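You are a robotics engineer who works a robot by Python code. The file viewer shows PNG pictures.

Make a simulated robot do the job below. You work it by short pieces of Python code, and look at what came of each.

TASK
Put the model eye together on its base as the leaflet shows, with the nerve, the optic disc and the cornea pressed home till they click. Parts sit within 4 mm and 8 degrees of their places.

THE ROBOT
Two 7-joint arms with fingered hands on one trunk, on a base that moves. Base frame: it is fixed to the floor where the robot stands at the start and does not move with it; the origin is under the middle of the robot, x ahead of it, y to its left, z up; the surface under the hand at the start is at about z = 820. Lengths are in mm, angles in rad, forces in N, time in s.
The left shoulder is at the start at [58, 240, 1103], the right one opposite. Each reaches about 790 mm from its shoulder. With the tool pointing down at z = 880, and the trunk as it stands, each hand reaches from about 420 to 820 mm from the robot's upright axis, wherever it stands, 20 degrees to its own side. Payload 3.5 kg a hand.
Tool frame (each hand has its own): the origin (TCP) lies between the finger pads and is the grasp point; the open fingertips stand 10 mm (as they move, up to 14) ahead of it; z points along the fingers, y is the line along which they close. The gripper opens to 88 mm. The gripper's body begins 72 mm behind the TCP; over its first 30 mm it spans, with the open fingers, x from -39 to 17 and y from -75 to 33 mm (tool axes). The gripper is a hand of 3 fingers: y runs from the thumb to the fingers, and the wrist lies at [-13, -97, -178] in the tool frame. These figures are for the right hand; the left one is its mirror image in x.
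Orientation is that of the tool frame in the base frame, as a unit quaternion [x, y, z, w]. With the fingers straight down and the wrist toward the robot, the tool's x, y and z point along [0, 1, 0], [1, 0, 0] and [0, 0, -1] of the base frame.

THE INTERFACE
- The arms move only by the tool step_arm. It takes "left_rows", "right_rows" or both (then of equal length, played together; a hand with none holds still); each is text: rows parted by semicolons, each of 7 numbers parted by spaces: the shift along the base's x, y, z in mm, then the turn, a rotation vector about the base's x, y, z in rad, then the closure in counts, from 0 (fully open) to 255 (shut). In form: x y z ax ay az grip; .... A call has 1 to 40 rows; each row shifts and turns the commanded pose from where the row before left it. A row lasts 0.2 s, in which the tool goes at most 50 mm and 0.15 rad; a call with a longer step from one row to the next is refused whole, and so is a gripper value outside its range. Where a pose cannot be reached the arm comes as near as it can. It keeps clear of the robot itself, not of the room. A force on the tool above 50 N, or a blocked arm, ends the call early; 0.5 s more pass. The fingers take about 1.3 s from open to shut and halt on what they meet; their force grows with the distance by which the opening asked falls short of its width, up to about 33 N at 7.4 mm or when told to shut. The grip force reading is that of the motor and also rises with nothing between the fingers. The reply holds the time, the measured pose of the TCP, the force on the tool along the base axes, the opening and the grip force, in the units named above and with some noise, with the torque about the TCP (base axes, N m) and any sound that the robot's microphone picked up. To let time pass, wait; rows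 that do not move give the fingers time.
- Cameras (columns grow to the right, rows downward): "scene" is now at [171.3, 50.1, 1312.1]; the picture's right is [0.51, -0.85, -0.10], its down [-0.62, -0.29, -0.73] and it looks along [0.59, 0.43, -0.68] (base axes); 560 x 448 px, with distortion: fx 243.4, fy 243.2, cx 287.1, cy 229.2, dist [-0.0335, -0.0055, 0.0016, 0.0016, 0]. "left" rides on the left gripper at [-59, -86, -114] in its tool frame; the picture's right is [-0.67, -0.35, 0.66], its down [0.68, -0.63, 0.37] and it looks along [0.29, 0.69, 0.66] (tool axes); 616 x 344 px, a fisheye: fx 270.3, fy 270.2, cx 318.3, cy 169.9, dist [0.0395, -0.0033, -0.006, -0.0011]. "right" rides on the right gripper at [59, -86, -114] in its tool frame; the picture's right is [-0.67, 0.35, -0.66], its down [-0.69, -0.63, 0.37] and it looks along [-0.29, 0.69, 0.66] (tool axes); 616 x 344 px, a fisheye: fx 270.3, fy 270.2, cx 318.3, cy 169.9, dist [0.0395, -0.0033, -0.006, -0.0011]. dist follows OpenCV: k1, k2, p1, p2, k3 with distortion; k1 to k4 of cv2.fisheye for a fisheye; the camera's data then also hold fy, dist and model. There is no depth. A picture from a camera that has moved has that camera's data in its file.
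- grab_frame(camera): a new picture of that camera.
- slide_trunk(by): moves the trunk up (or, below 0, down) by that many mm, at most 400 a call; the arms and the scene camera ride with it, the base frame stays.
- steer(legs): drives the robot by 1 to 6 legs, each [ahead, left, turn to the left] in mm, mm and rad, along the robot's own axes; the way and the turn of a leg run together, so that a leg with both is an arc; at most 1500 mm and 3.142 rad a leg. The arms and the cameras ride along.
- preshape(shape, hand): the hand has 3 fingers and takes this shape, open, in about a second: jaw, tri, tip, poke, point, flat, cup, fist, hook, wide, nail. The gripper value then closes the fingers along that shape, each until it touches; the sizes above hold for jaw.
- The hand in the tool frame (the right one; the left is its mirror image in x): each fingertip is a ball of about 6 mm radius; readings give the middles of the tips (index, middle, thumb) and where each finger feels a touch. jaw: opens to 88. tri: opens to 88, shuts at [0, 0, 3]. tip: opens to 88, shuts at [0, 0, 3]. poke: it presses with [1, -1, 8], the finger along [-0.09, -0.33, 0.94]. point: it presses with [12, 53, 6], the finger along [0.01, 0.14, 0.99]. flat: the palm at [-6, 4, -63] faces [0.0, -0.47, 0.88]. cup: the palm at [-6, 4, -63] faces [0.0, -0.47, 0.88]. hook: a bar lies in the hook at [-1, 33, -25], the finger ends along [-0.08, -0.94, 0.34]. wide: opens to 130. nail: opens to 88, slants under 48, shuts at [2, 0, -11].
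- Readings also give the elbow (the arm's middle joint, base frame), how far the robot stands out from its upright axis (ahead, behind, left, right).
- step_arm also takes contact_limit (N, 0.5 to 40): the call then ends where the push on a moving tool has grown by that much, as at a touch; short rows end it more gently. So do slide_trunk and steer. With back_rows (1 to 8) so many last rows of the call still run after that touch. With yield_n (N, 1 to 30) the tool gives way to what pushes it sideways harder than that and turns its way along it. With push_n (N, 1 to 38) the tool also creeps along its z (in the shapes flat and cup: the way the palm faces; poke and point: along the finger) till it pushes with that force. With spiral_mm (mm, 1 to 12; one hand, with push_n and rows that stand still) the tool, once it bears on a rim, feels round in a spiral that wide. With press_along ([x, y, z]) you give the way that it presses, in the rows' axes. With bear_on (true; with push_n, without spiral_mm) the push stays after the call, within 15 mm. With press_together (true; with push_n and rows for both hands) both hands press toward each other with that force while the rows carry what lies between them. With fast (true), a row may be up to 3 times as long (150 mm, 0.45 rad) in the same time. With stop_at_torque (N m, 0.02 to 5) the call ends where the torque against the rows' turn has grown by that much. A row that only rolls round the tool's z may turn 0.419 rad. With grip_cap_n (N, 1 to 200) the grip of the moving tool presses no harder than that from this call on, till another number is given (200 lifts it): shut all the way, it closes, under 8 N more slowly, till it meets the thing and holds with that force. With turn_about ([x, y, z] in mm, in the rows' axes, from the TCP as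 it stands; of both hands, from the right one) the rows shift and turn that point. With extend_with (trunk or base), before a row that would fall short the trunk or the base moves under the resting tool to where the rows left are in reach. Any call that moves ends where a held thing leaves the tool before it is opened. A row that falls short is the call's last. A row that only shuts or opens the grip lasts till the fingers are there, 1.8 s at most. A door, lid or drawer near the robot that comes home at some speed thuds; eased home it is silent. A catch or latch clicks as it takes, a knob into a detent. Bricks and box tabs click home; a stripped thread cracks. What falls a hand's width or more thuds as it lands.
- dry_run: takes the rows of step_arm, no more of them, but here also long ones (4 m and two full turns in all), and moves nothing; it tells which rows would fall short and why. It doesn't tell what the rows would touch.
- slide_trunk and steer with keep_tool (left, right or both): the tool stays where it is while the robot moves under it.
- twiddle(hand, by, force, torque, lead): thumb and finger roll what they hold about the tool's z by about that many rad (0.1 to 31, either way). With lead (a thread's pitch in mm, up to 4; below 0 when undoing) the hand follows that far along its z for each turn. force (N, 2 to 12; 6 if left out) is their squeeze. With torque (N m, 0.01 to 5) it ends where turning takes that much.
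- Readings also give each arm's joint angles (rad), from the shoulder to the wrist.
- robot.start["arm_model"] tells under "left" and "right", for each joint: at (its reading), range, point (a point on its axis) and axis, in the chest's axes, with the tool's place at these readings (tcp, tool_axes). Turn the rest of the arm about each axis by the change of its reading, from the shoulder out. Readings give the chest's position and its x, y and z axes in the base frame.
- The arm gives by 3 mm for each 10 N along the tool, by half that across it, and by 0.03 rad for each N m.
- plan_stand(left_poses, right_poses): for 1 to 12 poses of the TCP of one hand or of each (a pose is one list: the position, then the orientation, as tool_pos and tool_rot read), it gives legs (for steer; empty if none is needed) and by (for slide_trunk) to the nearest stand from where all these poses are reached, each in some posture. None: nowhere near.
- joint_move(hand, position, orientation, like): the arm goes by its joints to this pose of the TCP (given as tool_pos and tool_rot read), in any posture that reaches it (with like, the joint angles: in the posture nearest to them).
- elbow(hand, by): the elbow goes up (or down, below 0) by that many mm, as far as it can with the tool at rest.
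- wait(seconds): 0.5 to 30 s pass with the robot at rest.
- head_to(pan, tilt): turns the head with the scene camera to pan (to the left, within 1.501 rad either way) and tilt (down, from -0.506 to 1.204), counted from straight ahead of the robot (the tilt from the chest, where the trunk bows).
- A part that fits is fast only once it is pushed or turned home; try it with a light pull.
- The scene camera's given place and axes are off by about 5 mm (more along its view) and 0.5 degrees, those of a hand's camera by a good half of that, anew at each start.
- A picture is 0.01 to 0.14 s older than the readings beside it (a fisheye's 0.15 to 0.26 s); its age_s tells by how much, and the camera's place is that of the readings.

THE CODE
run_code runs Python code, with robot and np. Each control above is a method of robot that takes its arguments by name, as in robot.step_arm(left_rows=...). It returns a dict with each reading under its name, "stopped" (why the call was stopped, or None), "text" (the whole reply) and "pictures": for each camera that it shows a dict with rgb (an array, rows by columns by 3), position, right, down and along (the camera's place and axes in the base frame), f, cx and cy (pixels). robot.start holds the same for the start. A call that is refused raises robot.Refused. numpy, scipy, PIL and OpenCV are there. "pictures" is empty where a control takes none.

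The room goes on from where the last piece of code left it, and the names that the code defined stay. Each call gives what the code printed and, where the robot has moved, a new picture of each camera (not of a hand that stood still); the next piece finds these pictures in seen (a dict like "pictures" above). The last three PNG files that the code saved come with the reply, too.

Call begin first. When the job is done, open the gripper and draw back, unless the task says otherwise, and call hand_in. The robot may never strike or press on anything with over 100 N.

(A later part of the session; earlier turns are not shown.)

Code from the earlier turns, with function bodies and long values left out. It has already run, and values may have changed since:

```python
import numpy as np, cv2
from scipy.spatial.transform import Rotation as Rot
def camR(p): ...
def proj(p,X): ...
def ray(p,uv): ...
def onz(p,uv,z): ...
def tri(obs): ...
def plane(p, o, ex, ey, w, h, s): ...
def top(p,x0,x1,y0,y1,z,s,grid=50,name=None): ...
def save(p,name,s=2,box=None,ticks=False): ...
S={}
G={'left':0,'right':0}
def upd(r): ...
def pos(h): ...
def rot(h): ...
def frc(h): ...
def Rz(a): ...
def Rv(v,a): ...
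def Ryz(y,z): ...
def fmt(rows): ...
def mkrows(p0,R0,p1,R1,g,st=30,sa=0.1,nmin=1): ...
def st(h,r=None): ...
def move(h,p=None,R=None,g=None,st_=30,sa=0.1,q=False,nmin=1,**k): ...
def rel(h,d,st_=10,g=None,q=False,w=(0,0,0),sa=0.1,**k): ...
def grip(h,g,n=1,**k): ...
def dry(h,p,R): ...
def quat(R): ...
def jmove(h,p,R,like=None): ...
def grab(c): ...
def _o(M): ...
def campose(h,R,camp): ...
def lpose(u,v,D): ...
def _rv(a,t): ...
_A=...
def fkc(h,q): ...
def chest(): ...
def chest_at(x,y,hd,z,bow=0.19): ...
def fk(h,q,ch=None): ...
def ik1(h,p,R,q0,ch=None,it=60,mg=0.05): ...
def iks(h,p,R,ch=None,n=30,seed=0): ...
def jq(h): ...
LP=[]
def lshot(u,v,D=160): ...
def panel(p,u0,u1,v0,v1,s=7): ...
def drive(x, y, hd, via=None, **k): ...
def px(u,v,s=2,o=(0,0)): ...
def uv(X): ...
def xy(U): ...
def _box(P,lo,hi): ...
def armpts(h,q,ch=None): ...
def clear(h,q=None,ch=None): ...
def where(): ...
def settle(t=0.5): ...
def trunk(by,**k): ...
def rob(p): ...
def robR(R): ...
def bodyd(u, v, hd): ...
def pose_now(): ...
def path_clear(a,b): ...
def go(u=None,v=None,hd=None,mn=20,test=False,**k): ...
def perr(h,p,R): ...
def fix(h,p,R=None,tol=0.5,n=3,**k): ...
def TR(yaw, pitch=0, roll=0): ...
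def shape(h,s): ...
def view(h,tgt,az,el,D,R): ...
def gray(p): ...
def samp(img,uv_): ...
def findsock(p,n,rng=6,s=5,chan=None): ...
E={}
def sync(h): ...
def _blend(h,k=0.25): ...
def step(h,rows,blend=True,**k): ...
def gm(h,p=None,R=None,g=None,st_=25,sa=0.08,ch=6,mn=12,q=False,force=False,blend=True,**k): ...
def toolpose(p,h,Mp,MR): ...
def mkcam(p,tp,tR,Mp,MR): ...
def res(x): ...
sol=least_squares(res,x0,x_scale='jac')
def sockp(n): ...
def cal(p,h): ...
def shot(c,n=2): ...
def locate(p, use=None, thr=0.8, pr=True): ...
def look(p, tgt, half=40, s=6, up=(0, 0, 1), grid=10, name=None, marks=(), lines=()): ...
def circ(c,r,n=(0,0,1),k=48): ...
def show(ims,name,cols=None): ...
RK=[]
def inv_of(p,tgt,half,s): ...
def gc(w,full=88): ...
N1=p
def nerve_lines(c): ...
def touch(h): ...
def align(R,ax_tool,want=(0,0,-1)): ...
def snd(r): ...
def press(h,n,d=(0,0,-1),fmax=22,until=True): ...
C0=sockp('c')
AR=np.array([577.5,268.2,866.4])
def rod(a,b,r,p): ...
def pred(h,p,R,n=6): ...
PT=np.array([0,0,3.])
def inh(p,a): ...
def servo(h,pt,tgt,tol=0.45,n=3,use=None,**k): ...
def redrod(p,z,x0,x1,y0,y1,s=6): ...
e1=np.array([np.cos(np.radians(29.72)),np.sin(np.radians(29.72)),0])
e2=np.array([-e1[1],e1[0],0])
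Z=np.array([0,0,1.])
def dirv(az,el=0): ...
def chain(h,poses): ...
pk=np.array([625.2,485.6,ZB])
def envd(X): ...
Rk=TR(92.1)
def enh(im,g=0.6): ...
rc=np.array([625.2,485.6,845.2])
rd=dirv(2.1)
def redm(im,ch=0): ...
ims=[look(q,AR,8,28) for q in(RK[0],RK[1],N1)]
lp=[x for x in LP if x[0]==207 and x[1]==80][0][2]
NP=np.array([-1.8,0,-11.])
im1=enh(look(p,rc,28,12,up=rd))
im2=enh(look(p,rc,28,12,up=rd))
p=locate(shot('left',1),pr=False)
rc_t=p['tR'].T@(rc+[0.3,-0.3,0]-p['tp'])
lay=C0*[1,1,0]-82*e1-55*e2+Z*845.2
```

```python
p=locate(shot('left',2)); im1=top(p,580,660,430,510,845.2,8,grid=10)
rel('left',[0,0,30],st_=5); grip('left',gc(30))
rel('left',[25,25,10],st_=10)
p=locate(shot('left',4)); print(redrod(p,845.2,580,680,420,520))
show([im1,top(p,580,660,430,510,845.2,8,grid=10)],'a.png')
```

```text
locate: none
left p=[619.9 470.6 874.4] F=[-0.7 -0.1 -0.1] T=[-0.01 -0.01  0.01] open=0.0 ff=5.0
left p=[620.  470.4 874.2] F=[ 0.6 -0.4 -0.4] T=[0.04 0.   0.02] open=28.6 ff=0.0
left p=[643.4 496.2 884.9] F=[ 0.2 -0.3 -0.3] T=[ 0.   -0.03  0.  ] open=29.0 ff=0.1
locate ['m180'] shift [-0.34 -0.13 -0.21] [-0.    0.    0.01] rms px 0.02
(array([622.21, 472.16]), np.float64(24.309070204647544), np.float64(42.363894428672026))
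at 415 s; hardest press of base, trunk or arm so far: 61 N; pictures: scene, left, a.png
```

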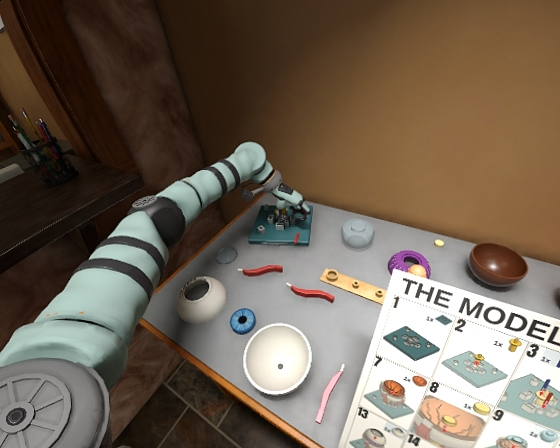

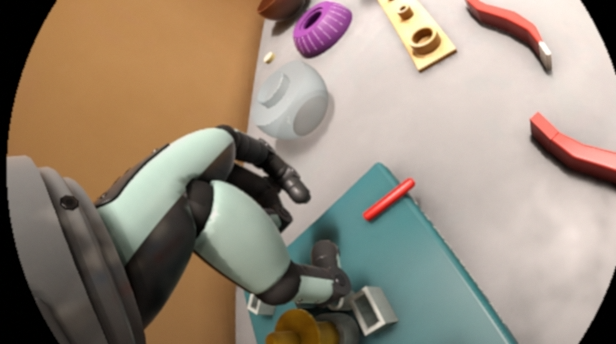

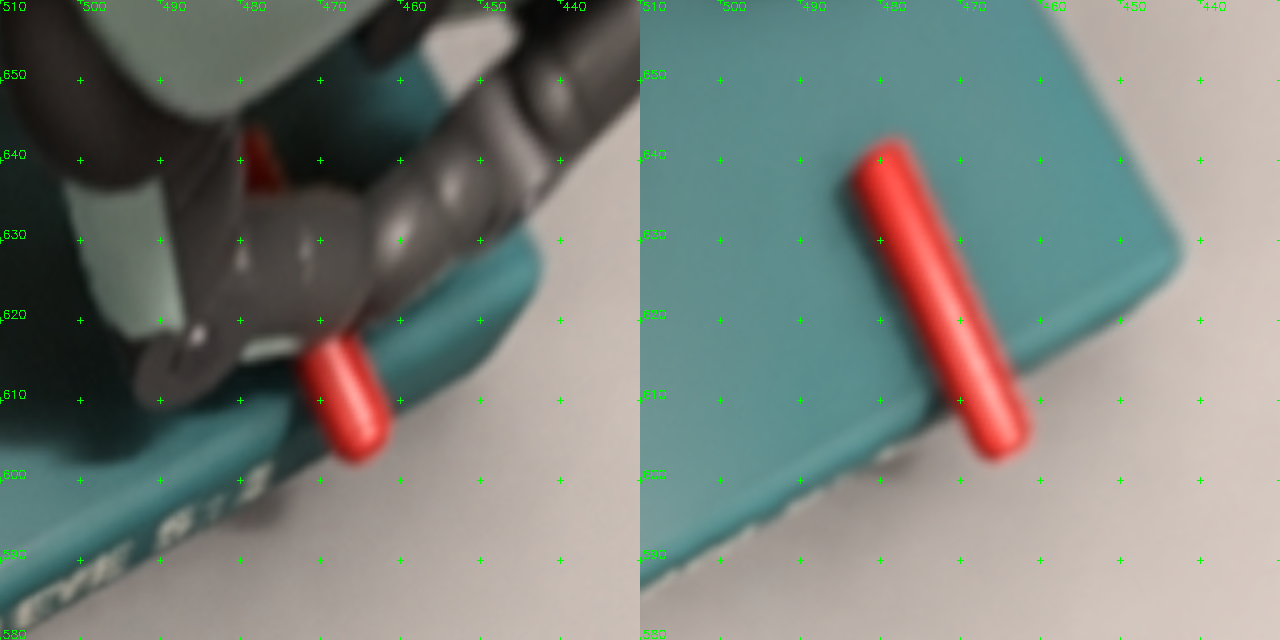

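```python
rc=np.array([622.2,472.2,845.3]); f=dirv(24.3)
gm('left',[610,470,930],TR(-30),st_=15,q=True)
shape('left','tip'); grip('left',gc(17),grip_cap_n=200)
gm('left',[605,465,920],TR(40),q=True)
R2=Ryz(dirv(114.3),dirv(24.3,-42))
gm('left',[600,462,915],R2)
PT=np.array([-0.3,0,2.9]); gpt=rc-14*f
gm('left',gpt+25*Z-R2@PT,R2,st_=8)
p=locate(shot('left',4)); print(redrod(p,845.3,580,680,420,520),S['left_fingertips'])
look(p,gpt,35,10,name='a.png',lines=rod(rc-18*f,rc+18*f,3.25,p),marks=[inh(p,PT)]);
```

```text
tip 83.4 [[-0.1, 45.2, 3.0], [7.5, -3.4, -39.8], [-1.2, -48.8, 2.1]]
left p=[608.7 468.6 930.7] F=[-0.3  0.3  0.1] T=[ 0.01  0.01 -0.02] open=16.2 ff=0.0
left p=[598.3 463.5 915.4] F=[ 0.5 -0.6  0.2] T=[0.02 0.   0.02] open=15.9 ff=0.1 STOP:stopped in row 6 (left hand): the arm was blocked; the commanded pose is now the measured one
Traceback (most recent call last):
  File "code64", line 7, in <module>
    gm('left',[600,462,915],R2)
    ~~^^^^^^^^^^^^^^^^^^^^^^^^^
Exception: stopped
at 430 s; hardest press of base, trunk or arm so far: 61 N; pictures: scene, left
```

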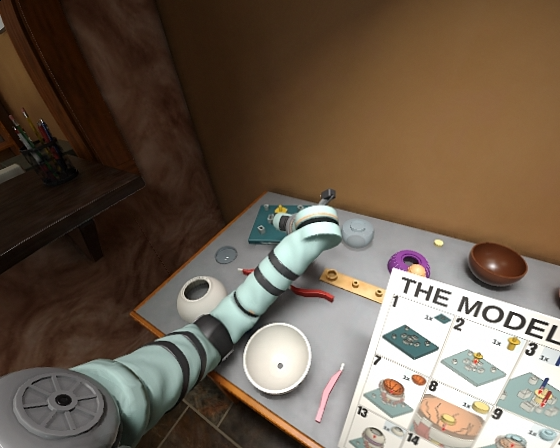

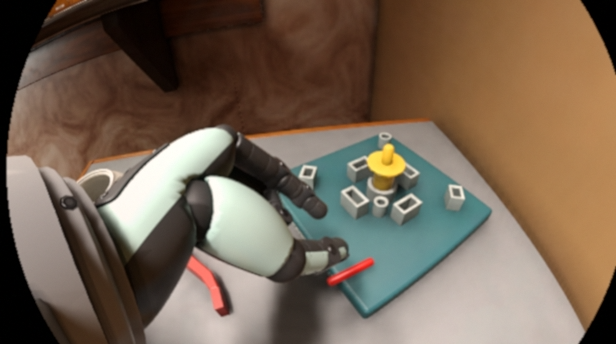

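```python
settle(); print(S['text']); where()
p=grab('scene'); save(p,'a.png',4,(130,250,340,420));
```

```text
time: 430.2
left_tool_pos: [598.3, 463.5, 915.5]
left_tool_rot: [-0.139, 0.916, 0.077, 0.368]
left_contact_force: [0.7, -0.4, 0.2]
left_mean force: [0.01, 0.29, -0.1]
left_torque: [0.0, 0.01, 0.04]
left_opening: 15.9
left_finger_force: 0.0
left_shape: tip
left_fingertips: [[0.5, 13.6, 3.1], [7.4, -2.9, -39.0], [0.3, -15.1, 3.8]]
left_joint angles: [0.752, 0.367, -0.237, 1.824, 0.494, -2.525, 3.026]
left_elbow: [277.3, 419.0, 882.0]
right_tool_pos: [516.4, -10.7, 1218.8]
right_tool_rot: [0.645, 0.764, 0.0, -0.002]
right_contact_force: [-0.6, -0.3, 0.3]
right_mean force: [-0.03, 0.11, -0.03]
right_torque: [-0.03, -0.01, -0.02]
right_opening: 0.0
right_finger_force: 0.0
right_shape: fist
right_fingertips: [[4.3, -4.3, -48.1], [-8.1, -6.5, -47.9], [16.8, 14.3, -15.8]]
right_joint angles: [2.363, 1.326, -1.306, 1.995, -2.039, 1.965, -2.576]
right_elbow: [373.1, -306.4, 1306.6]
the left forearm leant on something, up to 9 N
trunk travel left (down, up): [-191.0, 263.0]
robot x, y, heading: [64.8, 68.6, 0.169]
stands out: [607.0, 248.0, 377.0, 486.0]
chest position: [92.0, 72.3, 1111.6]
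chest axes: [[0.9689, 0.164, -0.1854], [-0.1668, 0.986, 0.0007], [0.183, 0.0302, 0.9827]]
head pan, tilt: [0.501, 0.55]
hardest press of base, trunk or arm so far: 61 N
stops so far: 2
robot uv [74.73 57.62] hd 0.7 chest [92.0, 72.3, 1111.6] [0.183, 0.0302, 0.9827] out [607.0, 248.0, 377.0, 486.0] trunk [-191.0, 263.0]
left uv [663.41 364.25 915.5 ] elb [339.4  370.49 882.  ] [ 0.75  0.37 -0.24  1.82  0.49 -2.52  3.03] {'ledge': 275, 'lwall': 497, 'bwall': 231, 'leaf': 120, 'table': -5, 'sclera1': -4, 'sclera2': 8, 'vit': 145, 'cil': 203, 'gland': 135, 'eye': 171}
right uv [ 508.38  -91.31 1218.8 ] elb [ 320.6  -360.97 1306.6 ] [ 2.36  1.33 -1.31  2.   -2.04  1.97 -2.58] {'ledge': 735, 'lwall': 934, 'bwall': 398, 'leaf': 182, 'table': 277, 'sclera1': 410, 'sclera2': 616, 'vit': 555, 'cil': 499, 'gland': 387, 'eye': 685}
at 430 s; hardest press of base, trunk or arm so far: 61 N; pictures: scene, a.png
```

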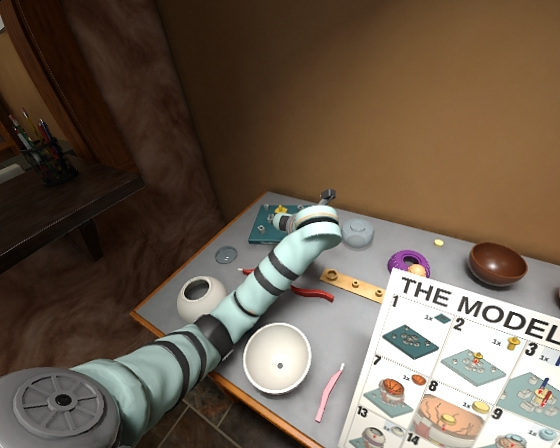

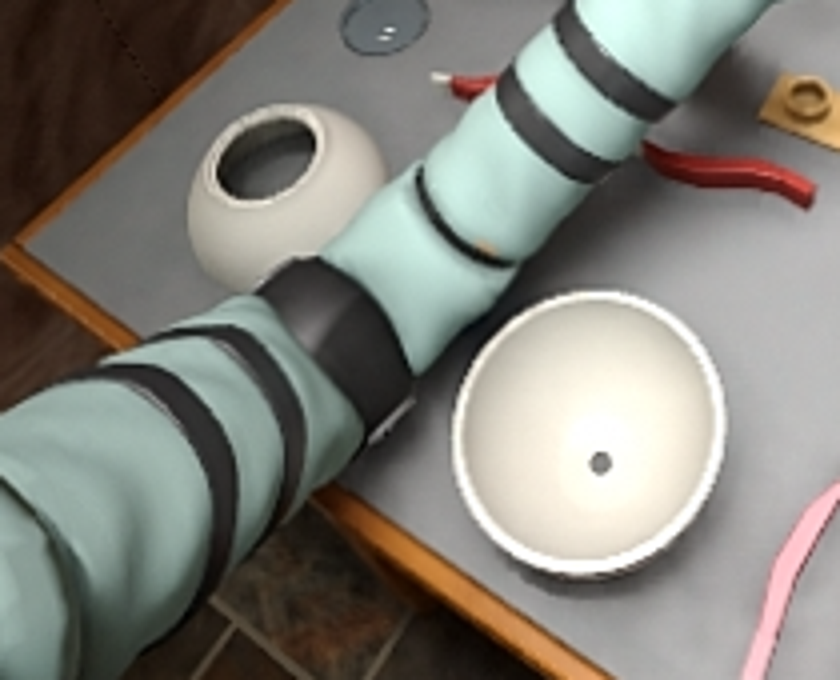

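```python
trunk(90); settle(); sync('left'); where()
for m,q,e in iks('left',pos('left'),R2,n=60)[:14]: print(round(m,2),q,e)
```

```text
trunk None [62.9, 68.5, 1205.3] [0.0829, 0.0137, 0.9965] [-281.0, 173.0]
robot uv [74.83 57.61] hd 0.7 chest [62.5, 68.4, 1205.3] [0.0824, 0.0137, 0.9965] out [608.0, 249.0, 337.0, 481.0] trunk [-281.0, 173.0]
left uv [ 663.33  364.37 1006.5 ] elb [315.2  336.56 977.9 ] [ 0.7   0.22 -0.15  1.66  0.19 -2.25  2.77] {'ledge': 285, 'lwall': 532, 'bwall': 229, 'leaf': 110, 'table': 91, 'sclera1': 36, 'sclera2': 85, 'vit': 205, 'cil': 263, 'gland': 187, 'eye': 218}
right uv [ 508.49  -91.23 1309.4 ] elb [ 295.11 -359.56 1406.2 ] [ 2.22  1.27 -1.33  1.92 -2.04  1.88 -2.59] {'ledge': 771, 'lwall': 933, 'bwall': 397, 'leaf': 266, 'table': 379, 'sclera1': 478, 'sclera2': 675, 'vit': 625, 'cil': 579, 'gland': 468, 'eye': 743}
0.67 [ 1.69  0.88 -1.9   1.65  1.55 -1.98 -2.26] [ 325.96  480.33 1265.1 ]
0.6 [ 1.73  0.87 -1.96  1.65  1.56 -1.93 -2.26] [ 328.4   474.28 1274.29]
0.5 [ 1.8   0.84 -2.06  1.64  1.58 -1.85 -2.26] [ 332.27  463.32 1288.36]
0.42 [ 0.69  0.02  0.03  1.62  1.58  2.06 -1.88] [261.81 324.17 971.14]
0.4 [ 0.75  0.38 -0.34  1.62  1.74  2.46 -1.83] [ 266.73  418.67 1001.28]
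0.34 [ 1.14  0.85 -1.09  1.65  2.52  2.51 -1.19] [ 294.63  506.93 1135.87]
0.29 [ 1.06  0.8  -0.97  1.64  1.31 -2.57 -2.39] [ 289.8   501.99 1113.39]
0.28 [ 0.81  0.53 -0.52  1.63  1.86  2.58 -1.75] [ 272.06  453.29 1029.07]
0.26 [ 0.71 -0.15  0.2   1.62 -0.45 -1.85  2.44] [263.15 279.09 973.91]
0.23 [ 1.86  0.81 -2.16  1.64 -2.63  1.76 -0.21] [ 335.96  450.95 1301.64]
0.23 [ 0.72 -0.17  0.23  1.62  1.51  1.82 -1.87] [263.45 271.47 975.3 ]
0.15 [ 0.74 -0.25  0.32  1.62 -0.6  -1.72  2.33] [264.79 251.48 980.65]
0.14 [ 1.8   0.84 -2.06  1.64 -2.73  1.85 -0.29] [ 332.35  463.1  1288.62]
0.13 [ 0.75 -0.27  0.34  1.62 -0.63 -1.69  2.31] [265.52 245.53 982.88]
at 432 s; hardest press of base, trunk or arm so far: 61 N; pictures: scene, right, left
```

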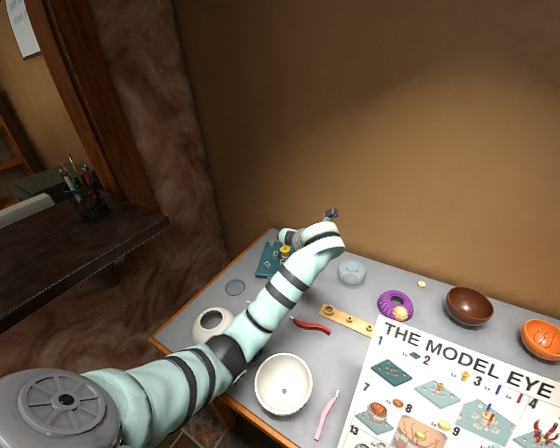

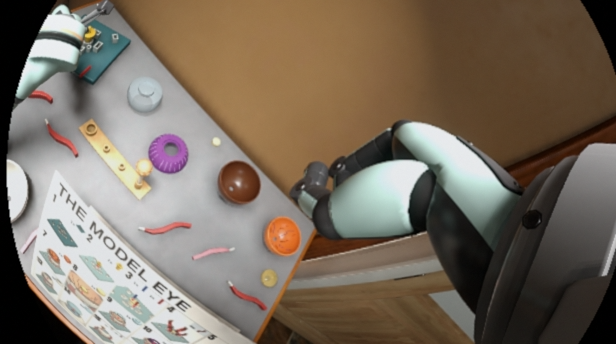

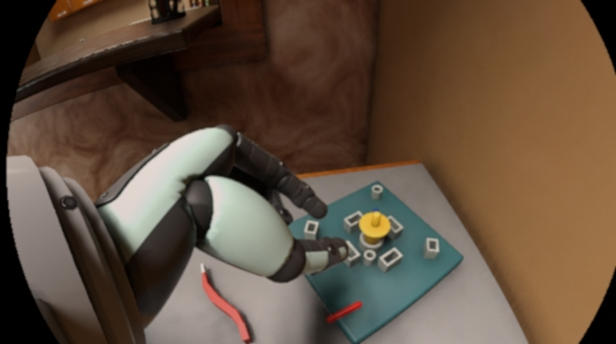

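```python
lib10=r'''
def swivel(h,pts):
    s,e,w=pts[1],pts[3],pts[5]; a=(w-s)/np.linalg.norm(w-s); d=np.array([0,0,-1.]); d-=a*(d@a); d/=np.linalg.norm(d)
    o=np.cross(a,d)*(1 if h=='left' else -1); v=e-s
    return np.arctan2(v@o,v@d)
def wrap(q): return (q+np.pi)%(2*np.pi)-np.pi
def iksw(h,p,R,sw,q0,ch=None,it=40):
    cp,cR=ch or chest(); pc=cR.T@(np.array(p)-cp); Rc=cR.T@R; q=np.array(q0,float); sw=np.radians(sw)
    for k in range(it):
        a,B,pts,axs=fkc(h,q); w=cv2.Rodrigues(Rc@B.T)[0].ravel(); P=pts@cR.T; s0=swivel(h,P)
        e=np.r_[(pc-a)/200,w,0.5*wrap(sw-s0)]
        if np.linalg.norm(e)<2e-3: break
        js=np.zeros(7); A=axs@cR.T
        for i in range(4):
            P2=P.copy(); P2[i+1:]+=1e-4*np.cross(A[i],P[i+1:]-P[i]); js[i]=wrap(swivel(h,P2)-s0)/1e-4
        J=np.vstack([np.cross(axs,a-pts).T/200,axs.T,0.5*js])
        dq=J.T@np.linalg.solve(J@J.T+0.002*np.eye(7),e); q=q+dq*min(1,0.5/max(np.abs(dq).max(),1e-9))
    return q,np.linalg.norm(e)
def margin(h,q): rg=_A[h][5]; return np.minimum(q-rg[:,0],rg[:,1]-q)
def fam(h,p,R,ch=None,sws=(45,70,90,110,130,150),pr=True):
    sg=-1 if h=='left' else 1; out=[]
    for b in(-1,1):
        for sw in sws:
            best=None
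            for q5,q7 in((1.3,1),(-1.3,-1),(1.3,-2),(-1.3,2),(3,0),(0,3)):
                q,e=iksw(h,p,R,sw,[1.4,1.0,-1.2,1.5,q5,1.5*b,q7],ch)
                q[4:]=wrap(q[4:])
                if e<0.01 and np.sign(q[5])==b and q[3]>0 and q[1]<1.6: best=q; break
            if best is None: continue
            c=min(clear(h,best,ch).items(),key=lambda x:x[1]); m=margin(h,best)
            out.append((b,sw,best,m.min(),c))
            if pr: print('b%+d sw%d'%(b,sw),best,'margin %.2f j%d'%(m.min(),m.argmin()+1),c)
    return out
def sw_now(h): return np.degrees(swivel(h,fk(h,jq(h))[2]))
def trace(h,poses,q=None,sw=None,ch=None,pr=True,start=None):
    # follow the poses at a fixed swivel; least joint margin and clearance
    q=jq(h) if q is None else np.array(q,float); p0,R0=start or fk(h,q,ch)[:2]
    sw=np.degrees(swivel(h,fk(h,q,ch)[2])) if sw is None else sw; mm=(9,0); cc=('',9999); emax=0
    for p,R in poses:
        w=Rot.from_matrix(R@R0.T).as_rotvec(); n=max(1,int(np.linalg.norm(w)/0.12),int(np.linalg.norm(np.array(p)-p0)/40))
        for t in np.linspace(0,1,n+1)[1:]:
            q,e=iksw(h,p0+(np.array(p)-p0)*t,Rot.from_rotvec(w*t).as_matrix()@R0,sw,q,ch); emax=max(emax,e)
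            m=margin(h,q); c=min(clear(h,q,ch).items(),key=lambda x:x[1])
            if m.min()<mm[0]: mm=(round(float(m.min()),2),int(m.argmin()+1))
            if c[1]<cc[1]: cc=c
        p0,R0=np.array(p,float),R
        if pr: print('   ',q,mm,cc,'e %.3f'%emax)
    return q,mm,cc,emax
'''
open('lib10.py','w').write(lib10); exec(lib10)
x,y,H=S['robot x, y, heading']; CH0=chest_at(x,y,H,1110,0.186)
print(sw_now('left'))
print('pick');fam('left',gpt,R2,CH0)
for lean in(42,):
  for az in(74.7,45):
    R3=Ryz(dirv(az-90),dirv(az,-(90-lean))); print('place',az); fam('left',sockp('a')+25*Z,R3,CH0)
```

```text
18.639423103500896
pick
Traceback (most recent call last):
  File "code67", line 54, in <module>
    print('pick');fam('left',gpt,R2,CH0)
                             ^^^
NameError: name 'gpt' is not defined
at 432 s; hardest press of base, trunk or arm so far: 61 N; pictures: none, as the robot has not moved
```

```python
PT=np.array([-0.3,0,2.9]); gpt=rc-14*f
print('pick');fam('left',gpt,R2,CH0)
for lean in(42,):
  for az in(74.7,45):
    R3=Ryz(dirv(az-90),dirv(az,-(90-lean))); print('place',az); fam('left',sockp('a')+25*Z,R3,CH0)
```

```text
pick
b-1 sw45 [ 0.78  0.52 -0.53  1.63  0.63 -2.42 -2.83] margin 0.17 j7 ('sclera2', -18)
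b-1 sw70 [ 0.98  0.76 -0.91  1.64  1.08 -2.48 -2.44] margin 0.38 j6 ('sclera2', 18)
b-1 sw90 [ 1.23  0.88 -1.28  1.64  1.3  -2.35 -2.27] margin 0.51 j6 ('table', 49)
b-1 sw110 [ 1.51  0.9  -1.7   1.65  1.42 -2.12 -2.18] margin 0.75 j6 ('table', 49)
b-1 sw130 [ 1.78  0.82 -2.09  1.64  1.5  -1.84 -2.15] margin 0.48 j3 ('table', 49)
b-1 sw150 [ 1.98  0.66 -2.42  1.63  1.57 -1.54 -2.14] margin 0.14 j3 ('table', 49)
b+1 sw45 [ 0.78  0.52 -0.53  1.63  1.92  2.42 -1.54] margin 0.44 j6 ('sclera2', -18)
b+1 sw70 [ 0.98  0.76 -0.91  1.64  2.28  2.48 -1.25] margin 0.38 j6 ('sclera2', 18)
b+1 sw90 [ 1.23  0.88 -1.28  1.64  2.68  2.35 -0.88] margin 0.18 j5 ('table', 49)
b+1 sw110 [ 1.51  0.9  -1.7   1.65  3.1   2.12 -0.49] margin -0.24 j5 ('table', 49)
b+1 sw130 [ 1.78  0.82 -2.09  1.64 -2.8   1.83 -0.16] margin 0.06 j5 ('table', 49)
b+1 sw150 [ 1.98  0.66 -2.43  1.63 -2.47  1.54  0.11] margin 0.14 j3 ('table', 49)
place 74.7
b-1 sw45 [ 0.8   0.7  -0.25  1.55  0.66 -1.45  0.15] margin 0.97 j4 ('sclera2', -9)
b-1 sw70 [ 0.94  0.97 -0.65  1.56  0.79 -1.32  0.42] margin 0.96 j4 ('sclera2', 54)
b-1 sw90 [ 1.17  1.14 -1.07  1.57  0.85 -1.18  0.64] margin 0.95 j4 ('eye', 64)
b-1 sw110 [ 1.51  1.2  -1.59  1.57  0.87 -1.01  0.86] margin 0.94 j4 ('eye', 64)
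b-1 sw130 [ 1.85  1.13 -2.11  1.57  0.83 -0.83  1.11] margin 0.46 j3 ('eye', 64)
b-1 sw150 [ 2.07  0.96 -2.52  1.56  0.73 -0.66  1.42] margin 0.04 j3 ('eye', 64)
b+1 sw45 [ 0.8   0.7  -0.25  1.55  2.97  1.45  2.46] margin -0.11 j5 ('sclera2', -9)
b+1 sw70 [ 0.94  0.97 -0.65  1.56 -3.09  1.32  2.82] margin -0.23 j5 ('sclera2', 54)
b+1 sw90 [ 1.17  1.14 -1.07  1.57 -2.93  1.18  3.13] margin -0.13 j7 ('eye', 64)
b+1 sw110 [ 1.51  1.2  -1.59  1.57 -2.81  1.01 -2.82] margin 0.05 j5 ('eye', 64)
b+1 sw130 [ 1.85  1.13 -2.11  1.57 -2.74  0.83 -2.47] margin 0.12 j5 ('eye', 64)
b+1 sw150 [ 2.07  0.96 -2.52  1.56 -2.75  0.66 -2.06] margin 0.04 j3 ('eye', 64)
place 45
b-1 sw45 [ 0.71  0.79 -0.11  1.51  1.14 -1.18 -0.63] margin 1.00 j4 ('sclera2', 2)
b-1 sw70 [ 0.81  1.07 -0.5   1.52  1.2  -0.89 -0.47] margin 1.00 j4 ('eye', 58)
b-1 sw90 [ 1.03  1.25 -0.93  1.53  1.2  -0.64 -0.32] margin 0.98 j4 ('eye', 58)
b-1 sw110 [ 1.41  1.33 -1.51  1.54  1.07 -0.39 -0.06] margin 0.97 j4 ('eye', 58)
b-1 sw130 [ 1.81  1.27 -2.12  1.53  0.45 -0.18  0.71] margin 0.45 j3 ('eye', 58)
b-1 sw150 [ 2.05  1.1  -2.57  1.52 -0.73 -0.25  2.18] margin -0.01 j3 ('eye', 58)
b+1 sw45 [ 0.71  0.79 -0.11  1.51 -2.65  1.18  1.87] margin 0.21 j5 ('sclera2', 2)
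b+1 sw70 [ 0.81  1.07 -0.5   1.52 -2.41  0.89  2.2 ] margin 0.46 j5 ('eye', 58)
b+1 sw90 [ 1.03  1.25 -0.93  1.53 -2.27  0.64  2.49] margin 0.51 j7 ('eye', 58)
b+1 sw110 [ 1.41  1.33 -1.51  1.54 -2.26  0.39  2.88] margin 0.12 j7 ('eye', 58)
b+1 sw130 [ 1.81  1.27 -2.12  1.53 -2.82  0.18 -2.48] margin 0.05 j5 ('eye', 58)
b+1 sw150 [ 2.05  1.1  -2.57  1.52  2.29  0.25 -1.08] margin -0.01 j3 ('eye', 58)
at 432 s; hardest press of base, trunk or arm so far: 61 N; pictures: none, as the robot has not moved
```

```python
lib11=r'''
def gm(h,p=None,R=None,g=None,st_=25,sa=0.08,ch=None,mn=15,q=False,force=False,blend=True,mj=0.22,swmin=55,**k):
    if h not in E or np.linalg.norm(pos(h)-E[h][0])>5 or np.linalg.norm(perr(h,*E[h])[1])>0.035: sync(h)
    p=E[h][0] if p is None else np.array(p,float); R=E[h][1] if R is None else R; g=G[h] if g is None else g
    rows=mkrows(E[h][0],E[h][1],p,R,g,st_,sa)
    dist=np.linalg.norm(p-E[h][0]); ang=np.linalg.norm(Rot.from_matrix(R@E[h][1].T).as_rotvec())
    m0=margin(h,jq(h)).min(); c0=min(clear(h).values()); tight=False
    if dist>15 or ang>0.06:
        t=dry(h,p,R)
        if not t.startswith('every row') and not force: raise Exception('dry: '+t)
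        qq,mm,cc,e=trace(h,[(p,R)],pr=False)
        if not force and (mm[0]<min(mj,m0-0.05) or cc[1]<min(mn,c0-3)): raise Exception('plan: %s %s e=%.3f q=%s'%(mm,cc,e,qq))
        tight=mm[0]<0.5 or e>0.01
    if ch is None: ch=2 if tight else 3 if ang>0.2 else 5
    for i in range(0,len(rows),ch):
        q0=jq(h); s0=sw_now(h)
        r=step(h,rows[i:i+ch]+([[0]*6+[g]] if i+ch>=len(rows) else []),**k)
        if r['stopped'] or 'leant' in r['text']: st(h,r); print([l for l in r['text'].split('\n') if 'leant' in l]); raise Exception('stopped')
        c=clear(h)
        if min(c.values())<min(mn,c0-3): print(c); raise Exception('near')
        s=sw_now(h)
        if s<swmin and s<s0-3: print(s,jq(h)); raise Exception('elbow sinks')
    d,w=perr(h,p,R)
    if blend: _blend(h)
    if not q or np.linalg.norm(d)>3.5: print('err %.1f mm %.1f deg'%(np.linalg.norm(d),np.degrees(np.linalg.norm(w))),'q',jq(h),'sw %.0f'%sw_now(h),min(clear(h).items(),key=lambda x:x[1]),end=' '); st(h,r)
    return r
def jplan(h,q1,n=20):
    q0=jq(h); zs=[];cc=('',9999)
    for t in np.linspace(0,1,n+1):
        q=q0+(np.array(q1)-q0)*t; zs.append(fk(h,q)[0]); c=min(clear(h,q).items(),key=lambda x:x[1])
        if c[1]<cc[1]: cc=c
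    zs=np.array(zs); print('joint path',cc,'tcp box',zs.min(0),zs.max(0)); return cc
'''
open('lib11.py','w').write(lib11); exec(lib11)
tgt=np.array([590,470,1040.])
o=fam('left',tgt,R2,sws=(105,)); q1=o[0][2]
jplan('left',q1)
```

```text
b-1 sw105 [ 1.51  0.99 -1.54  1.72  1.57 -2.27 -2.27] margin 0.59 j6 ('leaf', 122)
b+1 sw105 [ 1.51  0.99 -1.54  1.72  3.06  2.27 -0.77] margin -0.20 j5 ('leaf', 123)
joint path ('sclera1', 36) tcp box [ 590.    378.   1008.55] [ 624.57  470.   1083.19]
at 432 s; hardest press of base, trunk or arm so far: 61 N; pictures: none, as the robot has not moved
```

```python
rel('left',[0,0,40],st_=20)
jmove('left',tgt,R2,like=q1); sync('left'); print(sw_now('left'),[l for l in S['text'].split('\n') if 'leant' in l])
trunk(-80); settle(); sync('left'); where(); print(sw_now('left'))
```

```text
left p=[ 601.9  463.2 1045.3] F=[ 0.4 -0.3  0.1] T=[ 0.02 -0.04  0.  ] open=15.9 ff=0.1
left p=[ 589.4  470.8 1040.9] F=[-0.3  1.2 -0.7] T=[ 0.04  0.   -0.01] open=15.9 ff=0.0
[1.504, 0.99, -1.539, 1.737, 1.578, -2.288, -2.26] [302.4, 515.0, 1235.5]
104.74622485545801 []
trunk None [89.1, 72.2, 1123.2] [0.1691, 0.0286, 0.9852] [-201.0, 253.0]
robot uv [74.73 57.62] hd 0.7 chest [90.1, 72.7, 1122.6] [0.1698, 0.0288, 0.9851] out [602.0, 248.0, 483.0, 485.0] trunk [-201.0, 253.0]
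left uv [656.61 372.42 960.5 ] elb [ 397.51  472.15 1166.3 ] [ 1.65  1.07 -1.6   1.87  1.67 -2.35 -2.14] {'ledge': 167, 'lwall': 397, 'bwall': 235, 'leaf': 111, 'table': 166, 'sclera1': 159, 'sclera2': 193, 'vit': 173, 'cil': 229, 'gland': 154, 'eye': 191}
right uv [ 509.22  -91.75 1229.2 ] elb [ 316.68 -360.14 1320.6 ] [ 2.33  1.32 -1.3   1.99 -2.05  1.96 -2.58] {'ledge': 738, 'lwall': 934, 'bwall': 397, 'leaf': 190, 'table': 289, 'sclera1': 416, 'sclera2': 623, 'vit': 562, 'cil': 507, 'gland': 395, 'eye': 690}
107.32626513788678
at 440 s; hardest press of base, trunk or arm so far: 61 N; pictures: scene, right, left
```

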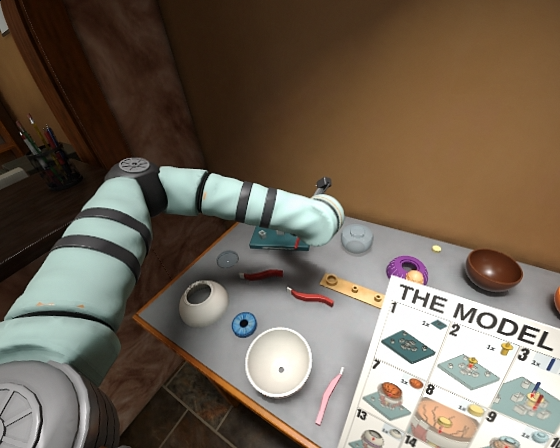

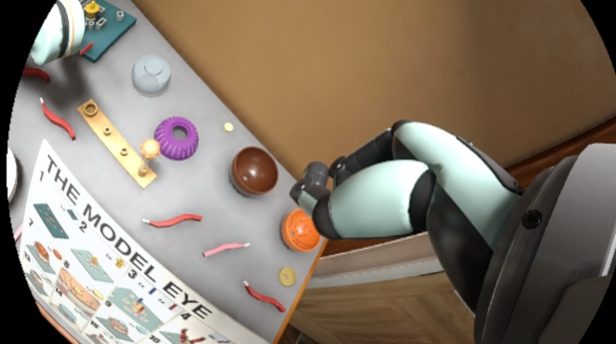

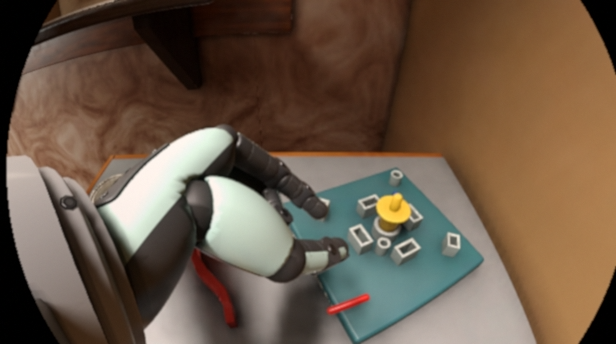

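```python
def jway(h,qa,qb,pa,pb,pt,n,arch=0):
    # orientations from joint interpolation, the point pt (tool) on a straight line
    Ra_=fk(h,qa)[1];Rb_=fk(h,qb)[1]; out=[]
    for t in np.linspace(0,1,n+1)[1:]:
        R=fk(h,qa+(qb-qa)*t)[1]; out.append((pa+(pb-pa)*t+arch*np.sin(np.pi*t)*Z-R@pt,R))
    return out
def follow(h,way,ch=3,sa=0.1,st_=25,mn=15,swmin=55,pr=False,**k):
    rows=[];p0,R0=E[h]
    for p,R in way: rows+=mkrows(p0,R0,p,R,G[h],st_,sa); p0,R0=np.array(p,float),R
    for i in range(0,len(rows),ch):
        r=step(h,rows[i:i+ch],**k); c=min(clear(h).items(),key=lambda x:x[1])
        if pr: print(S['time'],jq(h),'sw %.0f'%sw_now(h),c,'%.1f'%S[h+'_opening'])
        if r['stopped'] or 'leant' in r['text']: st(h,r); raise Exception('stopped')
        if c[1]<mn or sw_now(h)<swmin: print(c,sw_now(h)); raise Exception('near')
    st(h,r)
R3=Ryz(dirv(65-90),dirv(65,-48))
pa=gpt+75*Z; pb=sockp('a')+62*Z+[-8,-8,0]
qa=fam('left',pa,R2,sws=(105,))[0][2]; qb=fam('left',pb,R3,sws=(105,))[0][2]
way=jway('left',qa,qb,pa,pb,PT,12)
trace('left',way,q=qa,sw=105);
gm('left',pa-R2@PT,R2,st_=15)
follow('left',way,pr=True)
```

```text
b-1 sw105 [ 1.54  0.98 -1.56  1.74  1.53 -2.28 -2.2 ] margin 0.59 j6 ('gland', 123)
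b+1 sw105 [ 1.54  0.98 -1.56  1.74  3.03  2.28 -0.71] margin -0.16 j5 ('gland', 123)
b-1 sw105 [ 1.42  1.29 -1.43  1.66  0.9  -0.9   0.59] margin 0.85 j4 ('eye', 97)
b+1 sw105 [ 1.42  1.29 -1.43  1.66 -2.72  0.9  -3.02] margin -0.02 j7 ('eye', 97)
    [ 1.53  1.   -1.56  1.75  1.5  -2.19 -1.93] (0.63, 6) ('table', 121) e 0.000
    [ 1.52  1.01 -1.55  1.74  1.45 -2.08 -1.68] (0.63, 6) ('table', 117) e 0.000
    [ 1.52  1.02 -1.55  1.73  1.4  -1.97 -1.43] (0.63, 6) ('table', 114) e 0.000
    [ 1.51  1.03 -1.54  1.72  1.35 -1.87 -1.19] (0.63, 6) ('table', 113) e 0.000
    [ 1.51  1.04 -1.54  1.7   1.3  -1.76 -0.95] (0.63, 6) ('table', 113) e 0.000
    [ 1.51  1.06 -1.53  1.69  1.25 -1.65 -0.72] (0.63, 6) ('table', 113) e 0.000
    [ 1.51  1.08 -1.52  1.68  1.2  -1.54 -0.49] (0.63, 6) ('table', 113) e 0.000
    [ 1.51  1.12 -1.51  1.68  1.14 -1.42 -0.27] (0.63, 6) ('table', 113) e 0.000
    [ 1.5   1.16 -1.5   1.68  1.09 -1.3  -0.04] (0.63, 6) ('table', 113) e 0.000
    [ 1.49  1.2  -1.48  1.68  1.03 -1.18  0.17] (0.63, 6) ('eye', 110) e 0.000
    [ 1.46  1.25 -1.46  1.67  0.97 -1.05  0.39] (0.63, 6) ('eye', 105) e 0.000
    [ 1.42  1.29 -1.43  1.67  0.9  -0.91  0.6 ] (0.63, 6) ('eye', 99) e 0.000
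err 1.4 mm 0.2 deg q [ 1.57  0.98 -1.6   1.76  1.56 -2.28 -2.17] sw 107 ('leaf', 122) left p=[606.6 465.7 920.8] F=[ 0.   0.2 -0.7] T=[-0.03  0.    0.01] open=15.9 ff=0.1
442.3 [ 1.54  0.99 -1.57  1.76  1.52 -2.22 -1.98] sw 106 ('table', 124) 15.9
443.2 [ 1.52  1.   -1.54  1.75  1.49 -2.16 -1.78] sw 104 ('table', 121) 15.9
444.2 [ 1.49  1.01 -1.51  1.75  1.45 -2.1  -1.6 ] sw 103 ('table', 118) 15.9
445.1 [ 1.47  1.02 -1.48  1.74  1.4  -2.04 -1.42] sw 102 ('table', 115) 15.9
446.1 [ 1.44  1.02 -1.44  1.73  1.35 -1.97 -1.25] sw 100 ('table', 114) 15.9
447.0 [ 1.41  1.02 -1.39  1.71  1.31 -1.91 -1.09] sw 99 ('table', 116) 15.9
448.0 [ 1.39  1.03 -1.35  1.71  1.27 -1.85 -0.92] sw 97 ('table', 116) 15.9
448.9 [ 1.36  1.04 -1.3   1.7   1.22 -1.78 -0.76] sw 95 ('vit', 118) 15.9
449.8 [ 1.33  1.05 -1.25  1.69  1.17 -1.71 -0.6 ] sw 93 ('vit', 120) 15.9
450.7 [ 1.3   1.06 -1.2   1.68  1.14 -1.64 -0.45] sw 92 ('vit', 122) 15.9
451.7 [ 1.26  1.08 -1.13  1.68  1.09 -1.56 -0.28] sw 90 ('ledge', 120) 15.9
452.8 [ 1.23  1.11 -1.09  1.68  1.05 -1.45 -0.09] sw 89 ('ledge', 111) 15.9
453.8 [ 1.17  1.14 -1.    1.68  1.   -1.34  0.09] sw 87 ('ledge', 102) 15.9
455.1 [ 1.1   1.17 -0.92  1.67  0.97 -1.22  0.26] sw 85 ('ledge', 91) 15.9
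456.0 [ 1.05  1.18 -0.86  1.67  0.94 -1.13  0.37] sw 84 ('ledge', 85) 15.9
left p=[647.3 526.8 922.3] F=[ 0.2 -0.2 -0.5] T=[-0.02 -0.02  0.  ] open=15.9 ff=0.1
at 456 s; hardest press of base, trunk or arm so far: 61 N; pictures: scene, left
```

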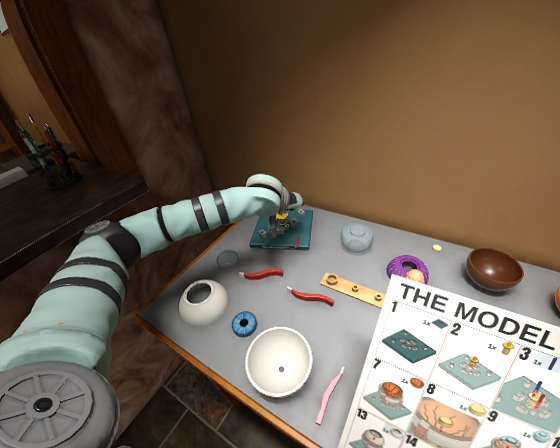

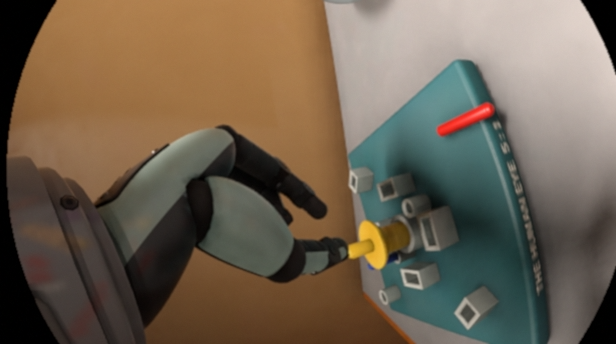

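```python
back=way[-2::-1]+[(pa-R2@PT,R2)]
follow('left',back,ch=6,sa=0.14); print(sw_now('left'),jq('left'))
gm('left',gpt+22*Z-R2@PT,R2,st_=10)
p=locate(shot('left',4)); rr=redrod(p,845.3,580,680,420,520); print(rr,S['left_fingertips'])
look(p,gpt,35,10,name='a.png',lines=rod(rc-18*f,rc+18*f,3.25,p),marks=[inh(p,PT)]);
```

```text
left p=[607.2 464.5 921.1] F=[-0.6  0.  -0.9] T=[-0.01 -0.02  0.  ] open=15.9 ff=0.1
106.76886753061845 [ 1.57  0.98 -1.6   1.76  1.57 -2.29 -2.15]
err 0.9 mm 0.6 deg q [ 1.48  0.91 -1.63  1.67  1.44 -2.2  -2.16] sw 107 ('table', 74) left p=[607.9 465.6 868.3] F=[-0.3  0.2 -0.3] T=[ 0.02  0.01 -0.02] open=15.9 ff=0.2
locate ['a', 'm180', 'm270', 'p1', 'p2'] shift [0.76 0.04 1.15] [ 0.05  0.03 -0.07] rms px 0.11
(array([632.04, 477.95]), np.float64(25.01749085279871), np.float64(19.855471068144933)) [[0.5, 13.6, 3.1], [7.4, -2.9, -39.0], [0.3, -15.1, 3.8]]
at 468 s; hardest press of base, trunk or arm so far: 61 N; pictures: scene, left, a.png
```

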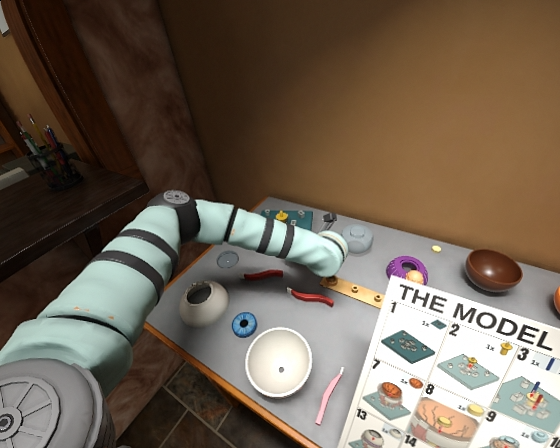

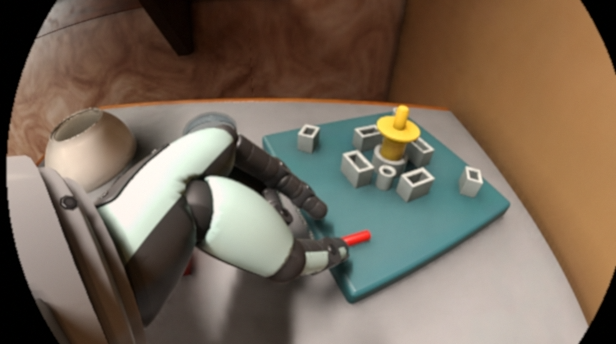

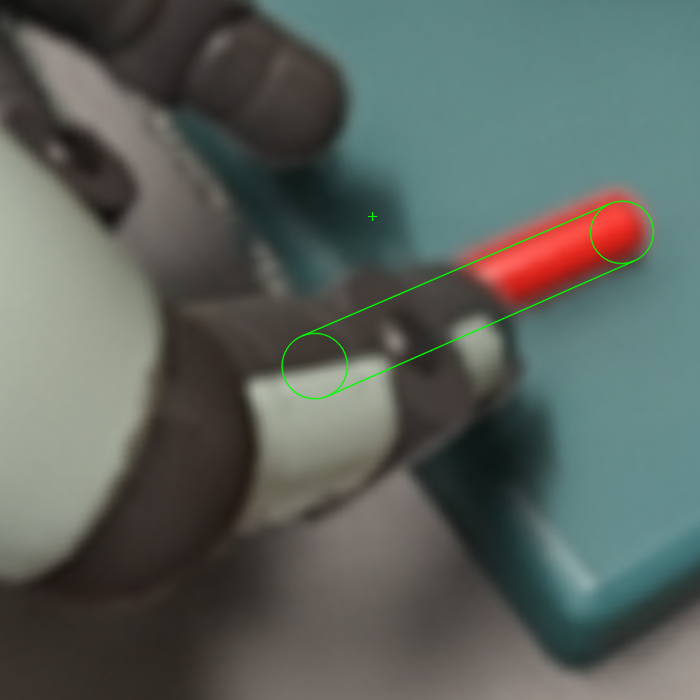

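```python
def rodplane(p,c,f,t0,t1,ch=0):
    # plane through the camera and the rod's axis: returns points' lateral offsets at nominal height
    n=np.cross(Z,f); ts=np.linspace(t0,t1,12); s=np.linspace(-7,7,141); out=[]
    a=p['rgb'].astype(np.float32); img=a[...,0]-a[...,1]
    for t in ts:
        X=c+f*t; v=X-p['position']; m=np.cross(v,f); m/=np.linalg.norm(m)
        y=samp(img,proj(p,X+s[:,None]*m)[None])[0]; lo=min(y[:10].mean(),y[-10:].mean()); hi=np.percentile(y,80)
        k=np.nonzero(y>(lo+hi)/2)[0]; out.append((t,X+m*(s[k[0]]+s[k[-1]])/2,m))
    return out
Q=[(p,8,17)]
for d in([-30,70,8],[10,-40,-5]):
    gm('left',gpt+32*Z-R2@PT,R2,q=True); gm('left',gpt+32*Z+d-R2@PT,R2,q=True); Q.append((locate(shot('left',3)),0,17))
n_=np.cross(Z,f); A=[];b=[]
for q,t0,t1 in Q:
    for t,X,m in rodplane(q,rc,f,t0,t1): A.append([m@n_,m@Z,t*(m@n_)]); b.append(m@(X-rc-f*t))
sol=np.linalg.lstsq(np.array(A),np.array(b),rcond=None)[0]; print(sol,np.degrees(sol[2]),(np.array(A)@sol-b).reshape(3,-1).round(2))
show([look(q,rc,28,8,lines=rod(rc-18*f,rc+18*f,3.25,q)) for q,_,_ in Q],'a.png')
```

```text
locate ['a', 'm90', 'm180', 'm270', 'p1', 'p2'] shift [0.92 0.16 0.84] [ 0.01 -0.01 -0.05] rms px 0.08
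locate ['a'] shift [ 1.67 -0.12  0.35] [ 0.01 -0.02 -0.07] rms px 0.16
Traceback (most recent call last):
  File "code73", line 16, in <module>
    for t,X,m in rodplane(q,rc,f,t0,t1): A.append([m@n_,m@Z,t*(m@n_)]); b.append(m@(X-rc-f*t))
                 ~~~~~~~~^^^^^^^^^^^^^^
  File "code73", line 9, in rodplane
    k=np.nonzero(y>(lo+hi)/2)[0]; out.append((t,X+m*(s[k[0]]+s[k[-1]])/2,m))
                                                       ~^^^
IndexError: index 0 is out of bounds for axis 0 with size 0
at 474 s; hardest press of base, trunk or arm so far: 61 N; pictures: scene, left
```

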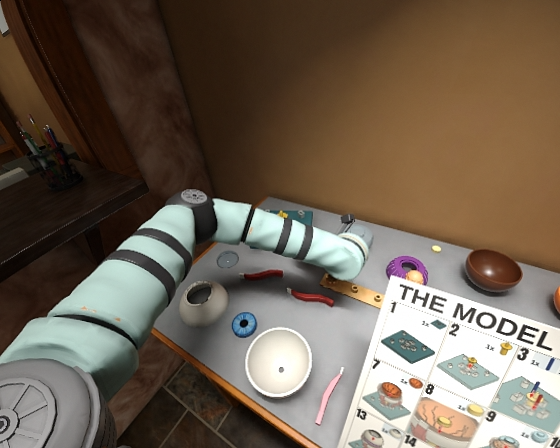

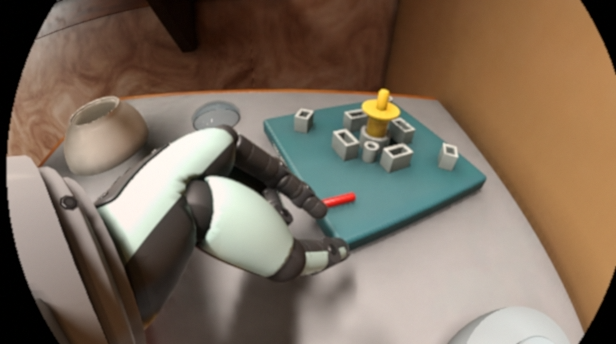

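```python
gm('left',gpt+32*Z+[-50,25,15]-R2@PT,R2,q=True); Q[1]=(locate(shot('left',3)),-17,17); Q[2]=(Q[2][0],4,17)
A=[];b=[]
for q,t0,t1 in Q:
    print(q['position']-rc,proj(q,rc))
    for t,X,m in rodplane(q,rc,f,t0,t1): A.append([m@n_,m@Z,t*(m@n_)]); b.append(m@(X-rc-f*t))
sol=np.linalg.lstsq(np.array(A),np.array(b),rcond=None)[0]; print(sol,np.degrees(sol[2]),(np.array(A)@sol-b).reshape(3,-1).round(2))
show([look(q,rc,28,8,lines=rod(rc-18*f,rc+18*f,3.25,q)) for q,_,_ in Q],'a.png')
```

```text
locate ['a', 'm90', 'm180', 'm270', 'p1', 'p2'] shift [0.91 0.08 0.76] [ 0.03 -0.01 -0.06] rms px 0.07
[ -17.91 -100.01  145.18] [342.16 243.27]
[-68.97 -72.61 169.98] [411.07 297.29]
[  -9.68 -138.96  152.12] [331.06 202.66]
[0.6  0.67 0.01] 0.5623170569227063 [[-0.07 -0.03 -0.03 -0.09  0.   -0.   -0.06 -0.02 -0.03 -0.08 -0.09 -0.05]
 [ 0.03 -0.05  0.02 -0.01 -0.04 -0.02  0.06  0.03 -0.    0.02  0.09  0.06]
 [-0.02  0.03  0.02  0.01  0.05  0.04  0.03  0.02  0.06  0.05  0.04  0.04]]
at 476 s; hardest press of base, trunk or arm so far: 61 N; pictures: scene, left, a.png
```

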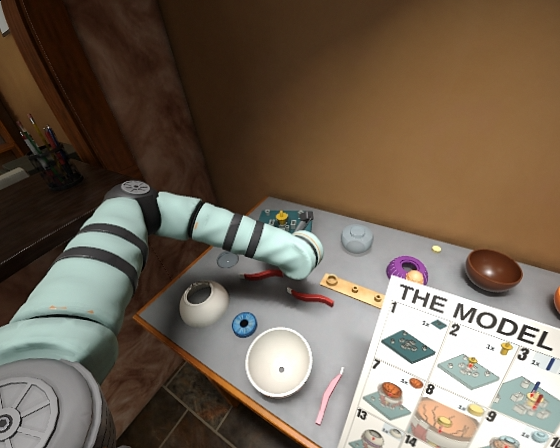

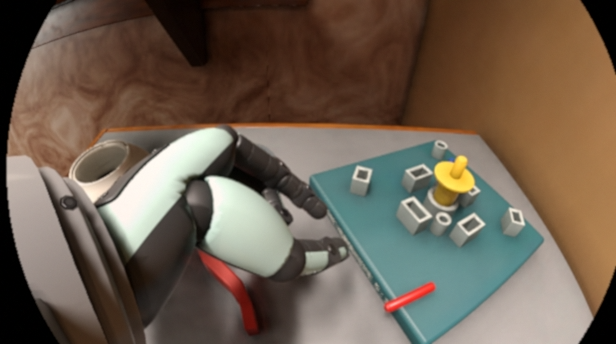

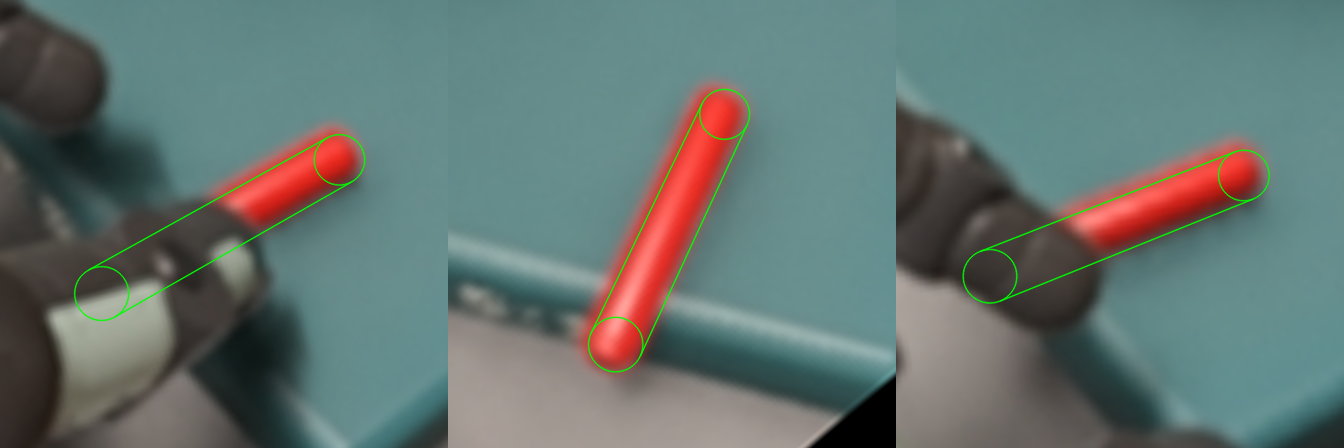

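```python
rc=rc+0.6*n_+0.68*Z; f=dirv(24.86); gpt=rc-14*f; R2=Ryz(dirv(114.86),dirv(24.86,-42))
def servo(h,pt,tgt,tol=(0.45,0.45,1.2),n=4,use=None,gain=0.9,**k):
    for i in range(n+1):
        p=locate(shot(h,2),use=use,pr=False); d=np.array(tgt)-inh(p,pt); print('servo off',-d)
        if (np.abs(d)<np.array(tol)).all() or i==n: break
        rel(h,d*gain,st_=5,q=True,**k)
    return p
gm('left',gpt+30*Z-R2@PT,R2,q=True)
gm('left',gpt+6*Z-R2@PT,R2,st_=5,q=True)
p=servo('left',PT,gpt+5*Z,n=1)
rel('left',[0,0,-5],st_=1,contact_limit=2.5)
p=servo('left',PT,gpt,tol=(0.6,0.6,0.25),n=5); st('left')
look(p,gpt,30,12,name='a.png',lines=rod(rc-18*f,rc+18*f,3.25,p)+[np.array([inh(p,PT+[0,14,0]),inh(p,PT-[0,14,0])])],marks=[inh(p,PT)]);
```

```text
servo off [ 1.56 -0.59  2.45]
servo off [ 0.45 -0.29  0.54]
left p=[605.8 467.4 849. ] F=[0.3 0.  0.1] T=[ 0.   -0.03 -0.01] open=16.3 ff=0.1 STOP:stopped in row 5 (left hand): the force on the tool changed by as much as was asked; the commanded pose now lies on the row's line, as far along as the tool got
servo off [0.68 1.29 2.55]
servo off [-0.39 -0.02  1.65]
servo off [-1.15 -0.65  0.68]
servo off [-1.3  -0.59  0.98]
servo off [-0.75 -1.18  0.79]
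servo off [-0.61 -1.06  0.69]
left p=[605.5 465.6 847.9] F=[-11.4  -3.6  11.5] T=[0.13 0.09 0.2 ] open=17.0 ff=0.1
at 487 s; hardest press of base, trunk or arm so far: 61 N; pictures: scene, left, a.png
```

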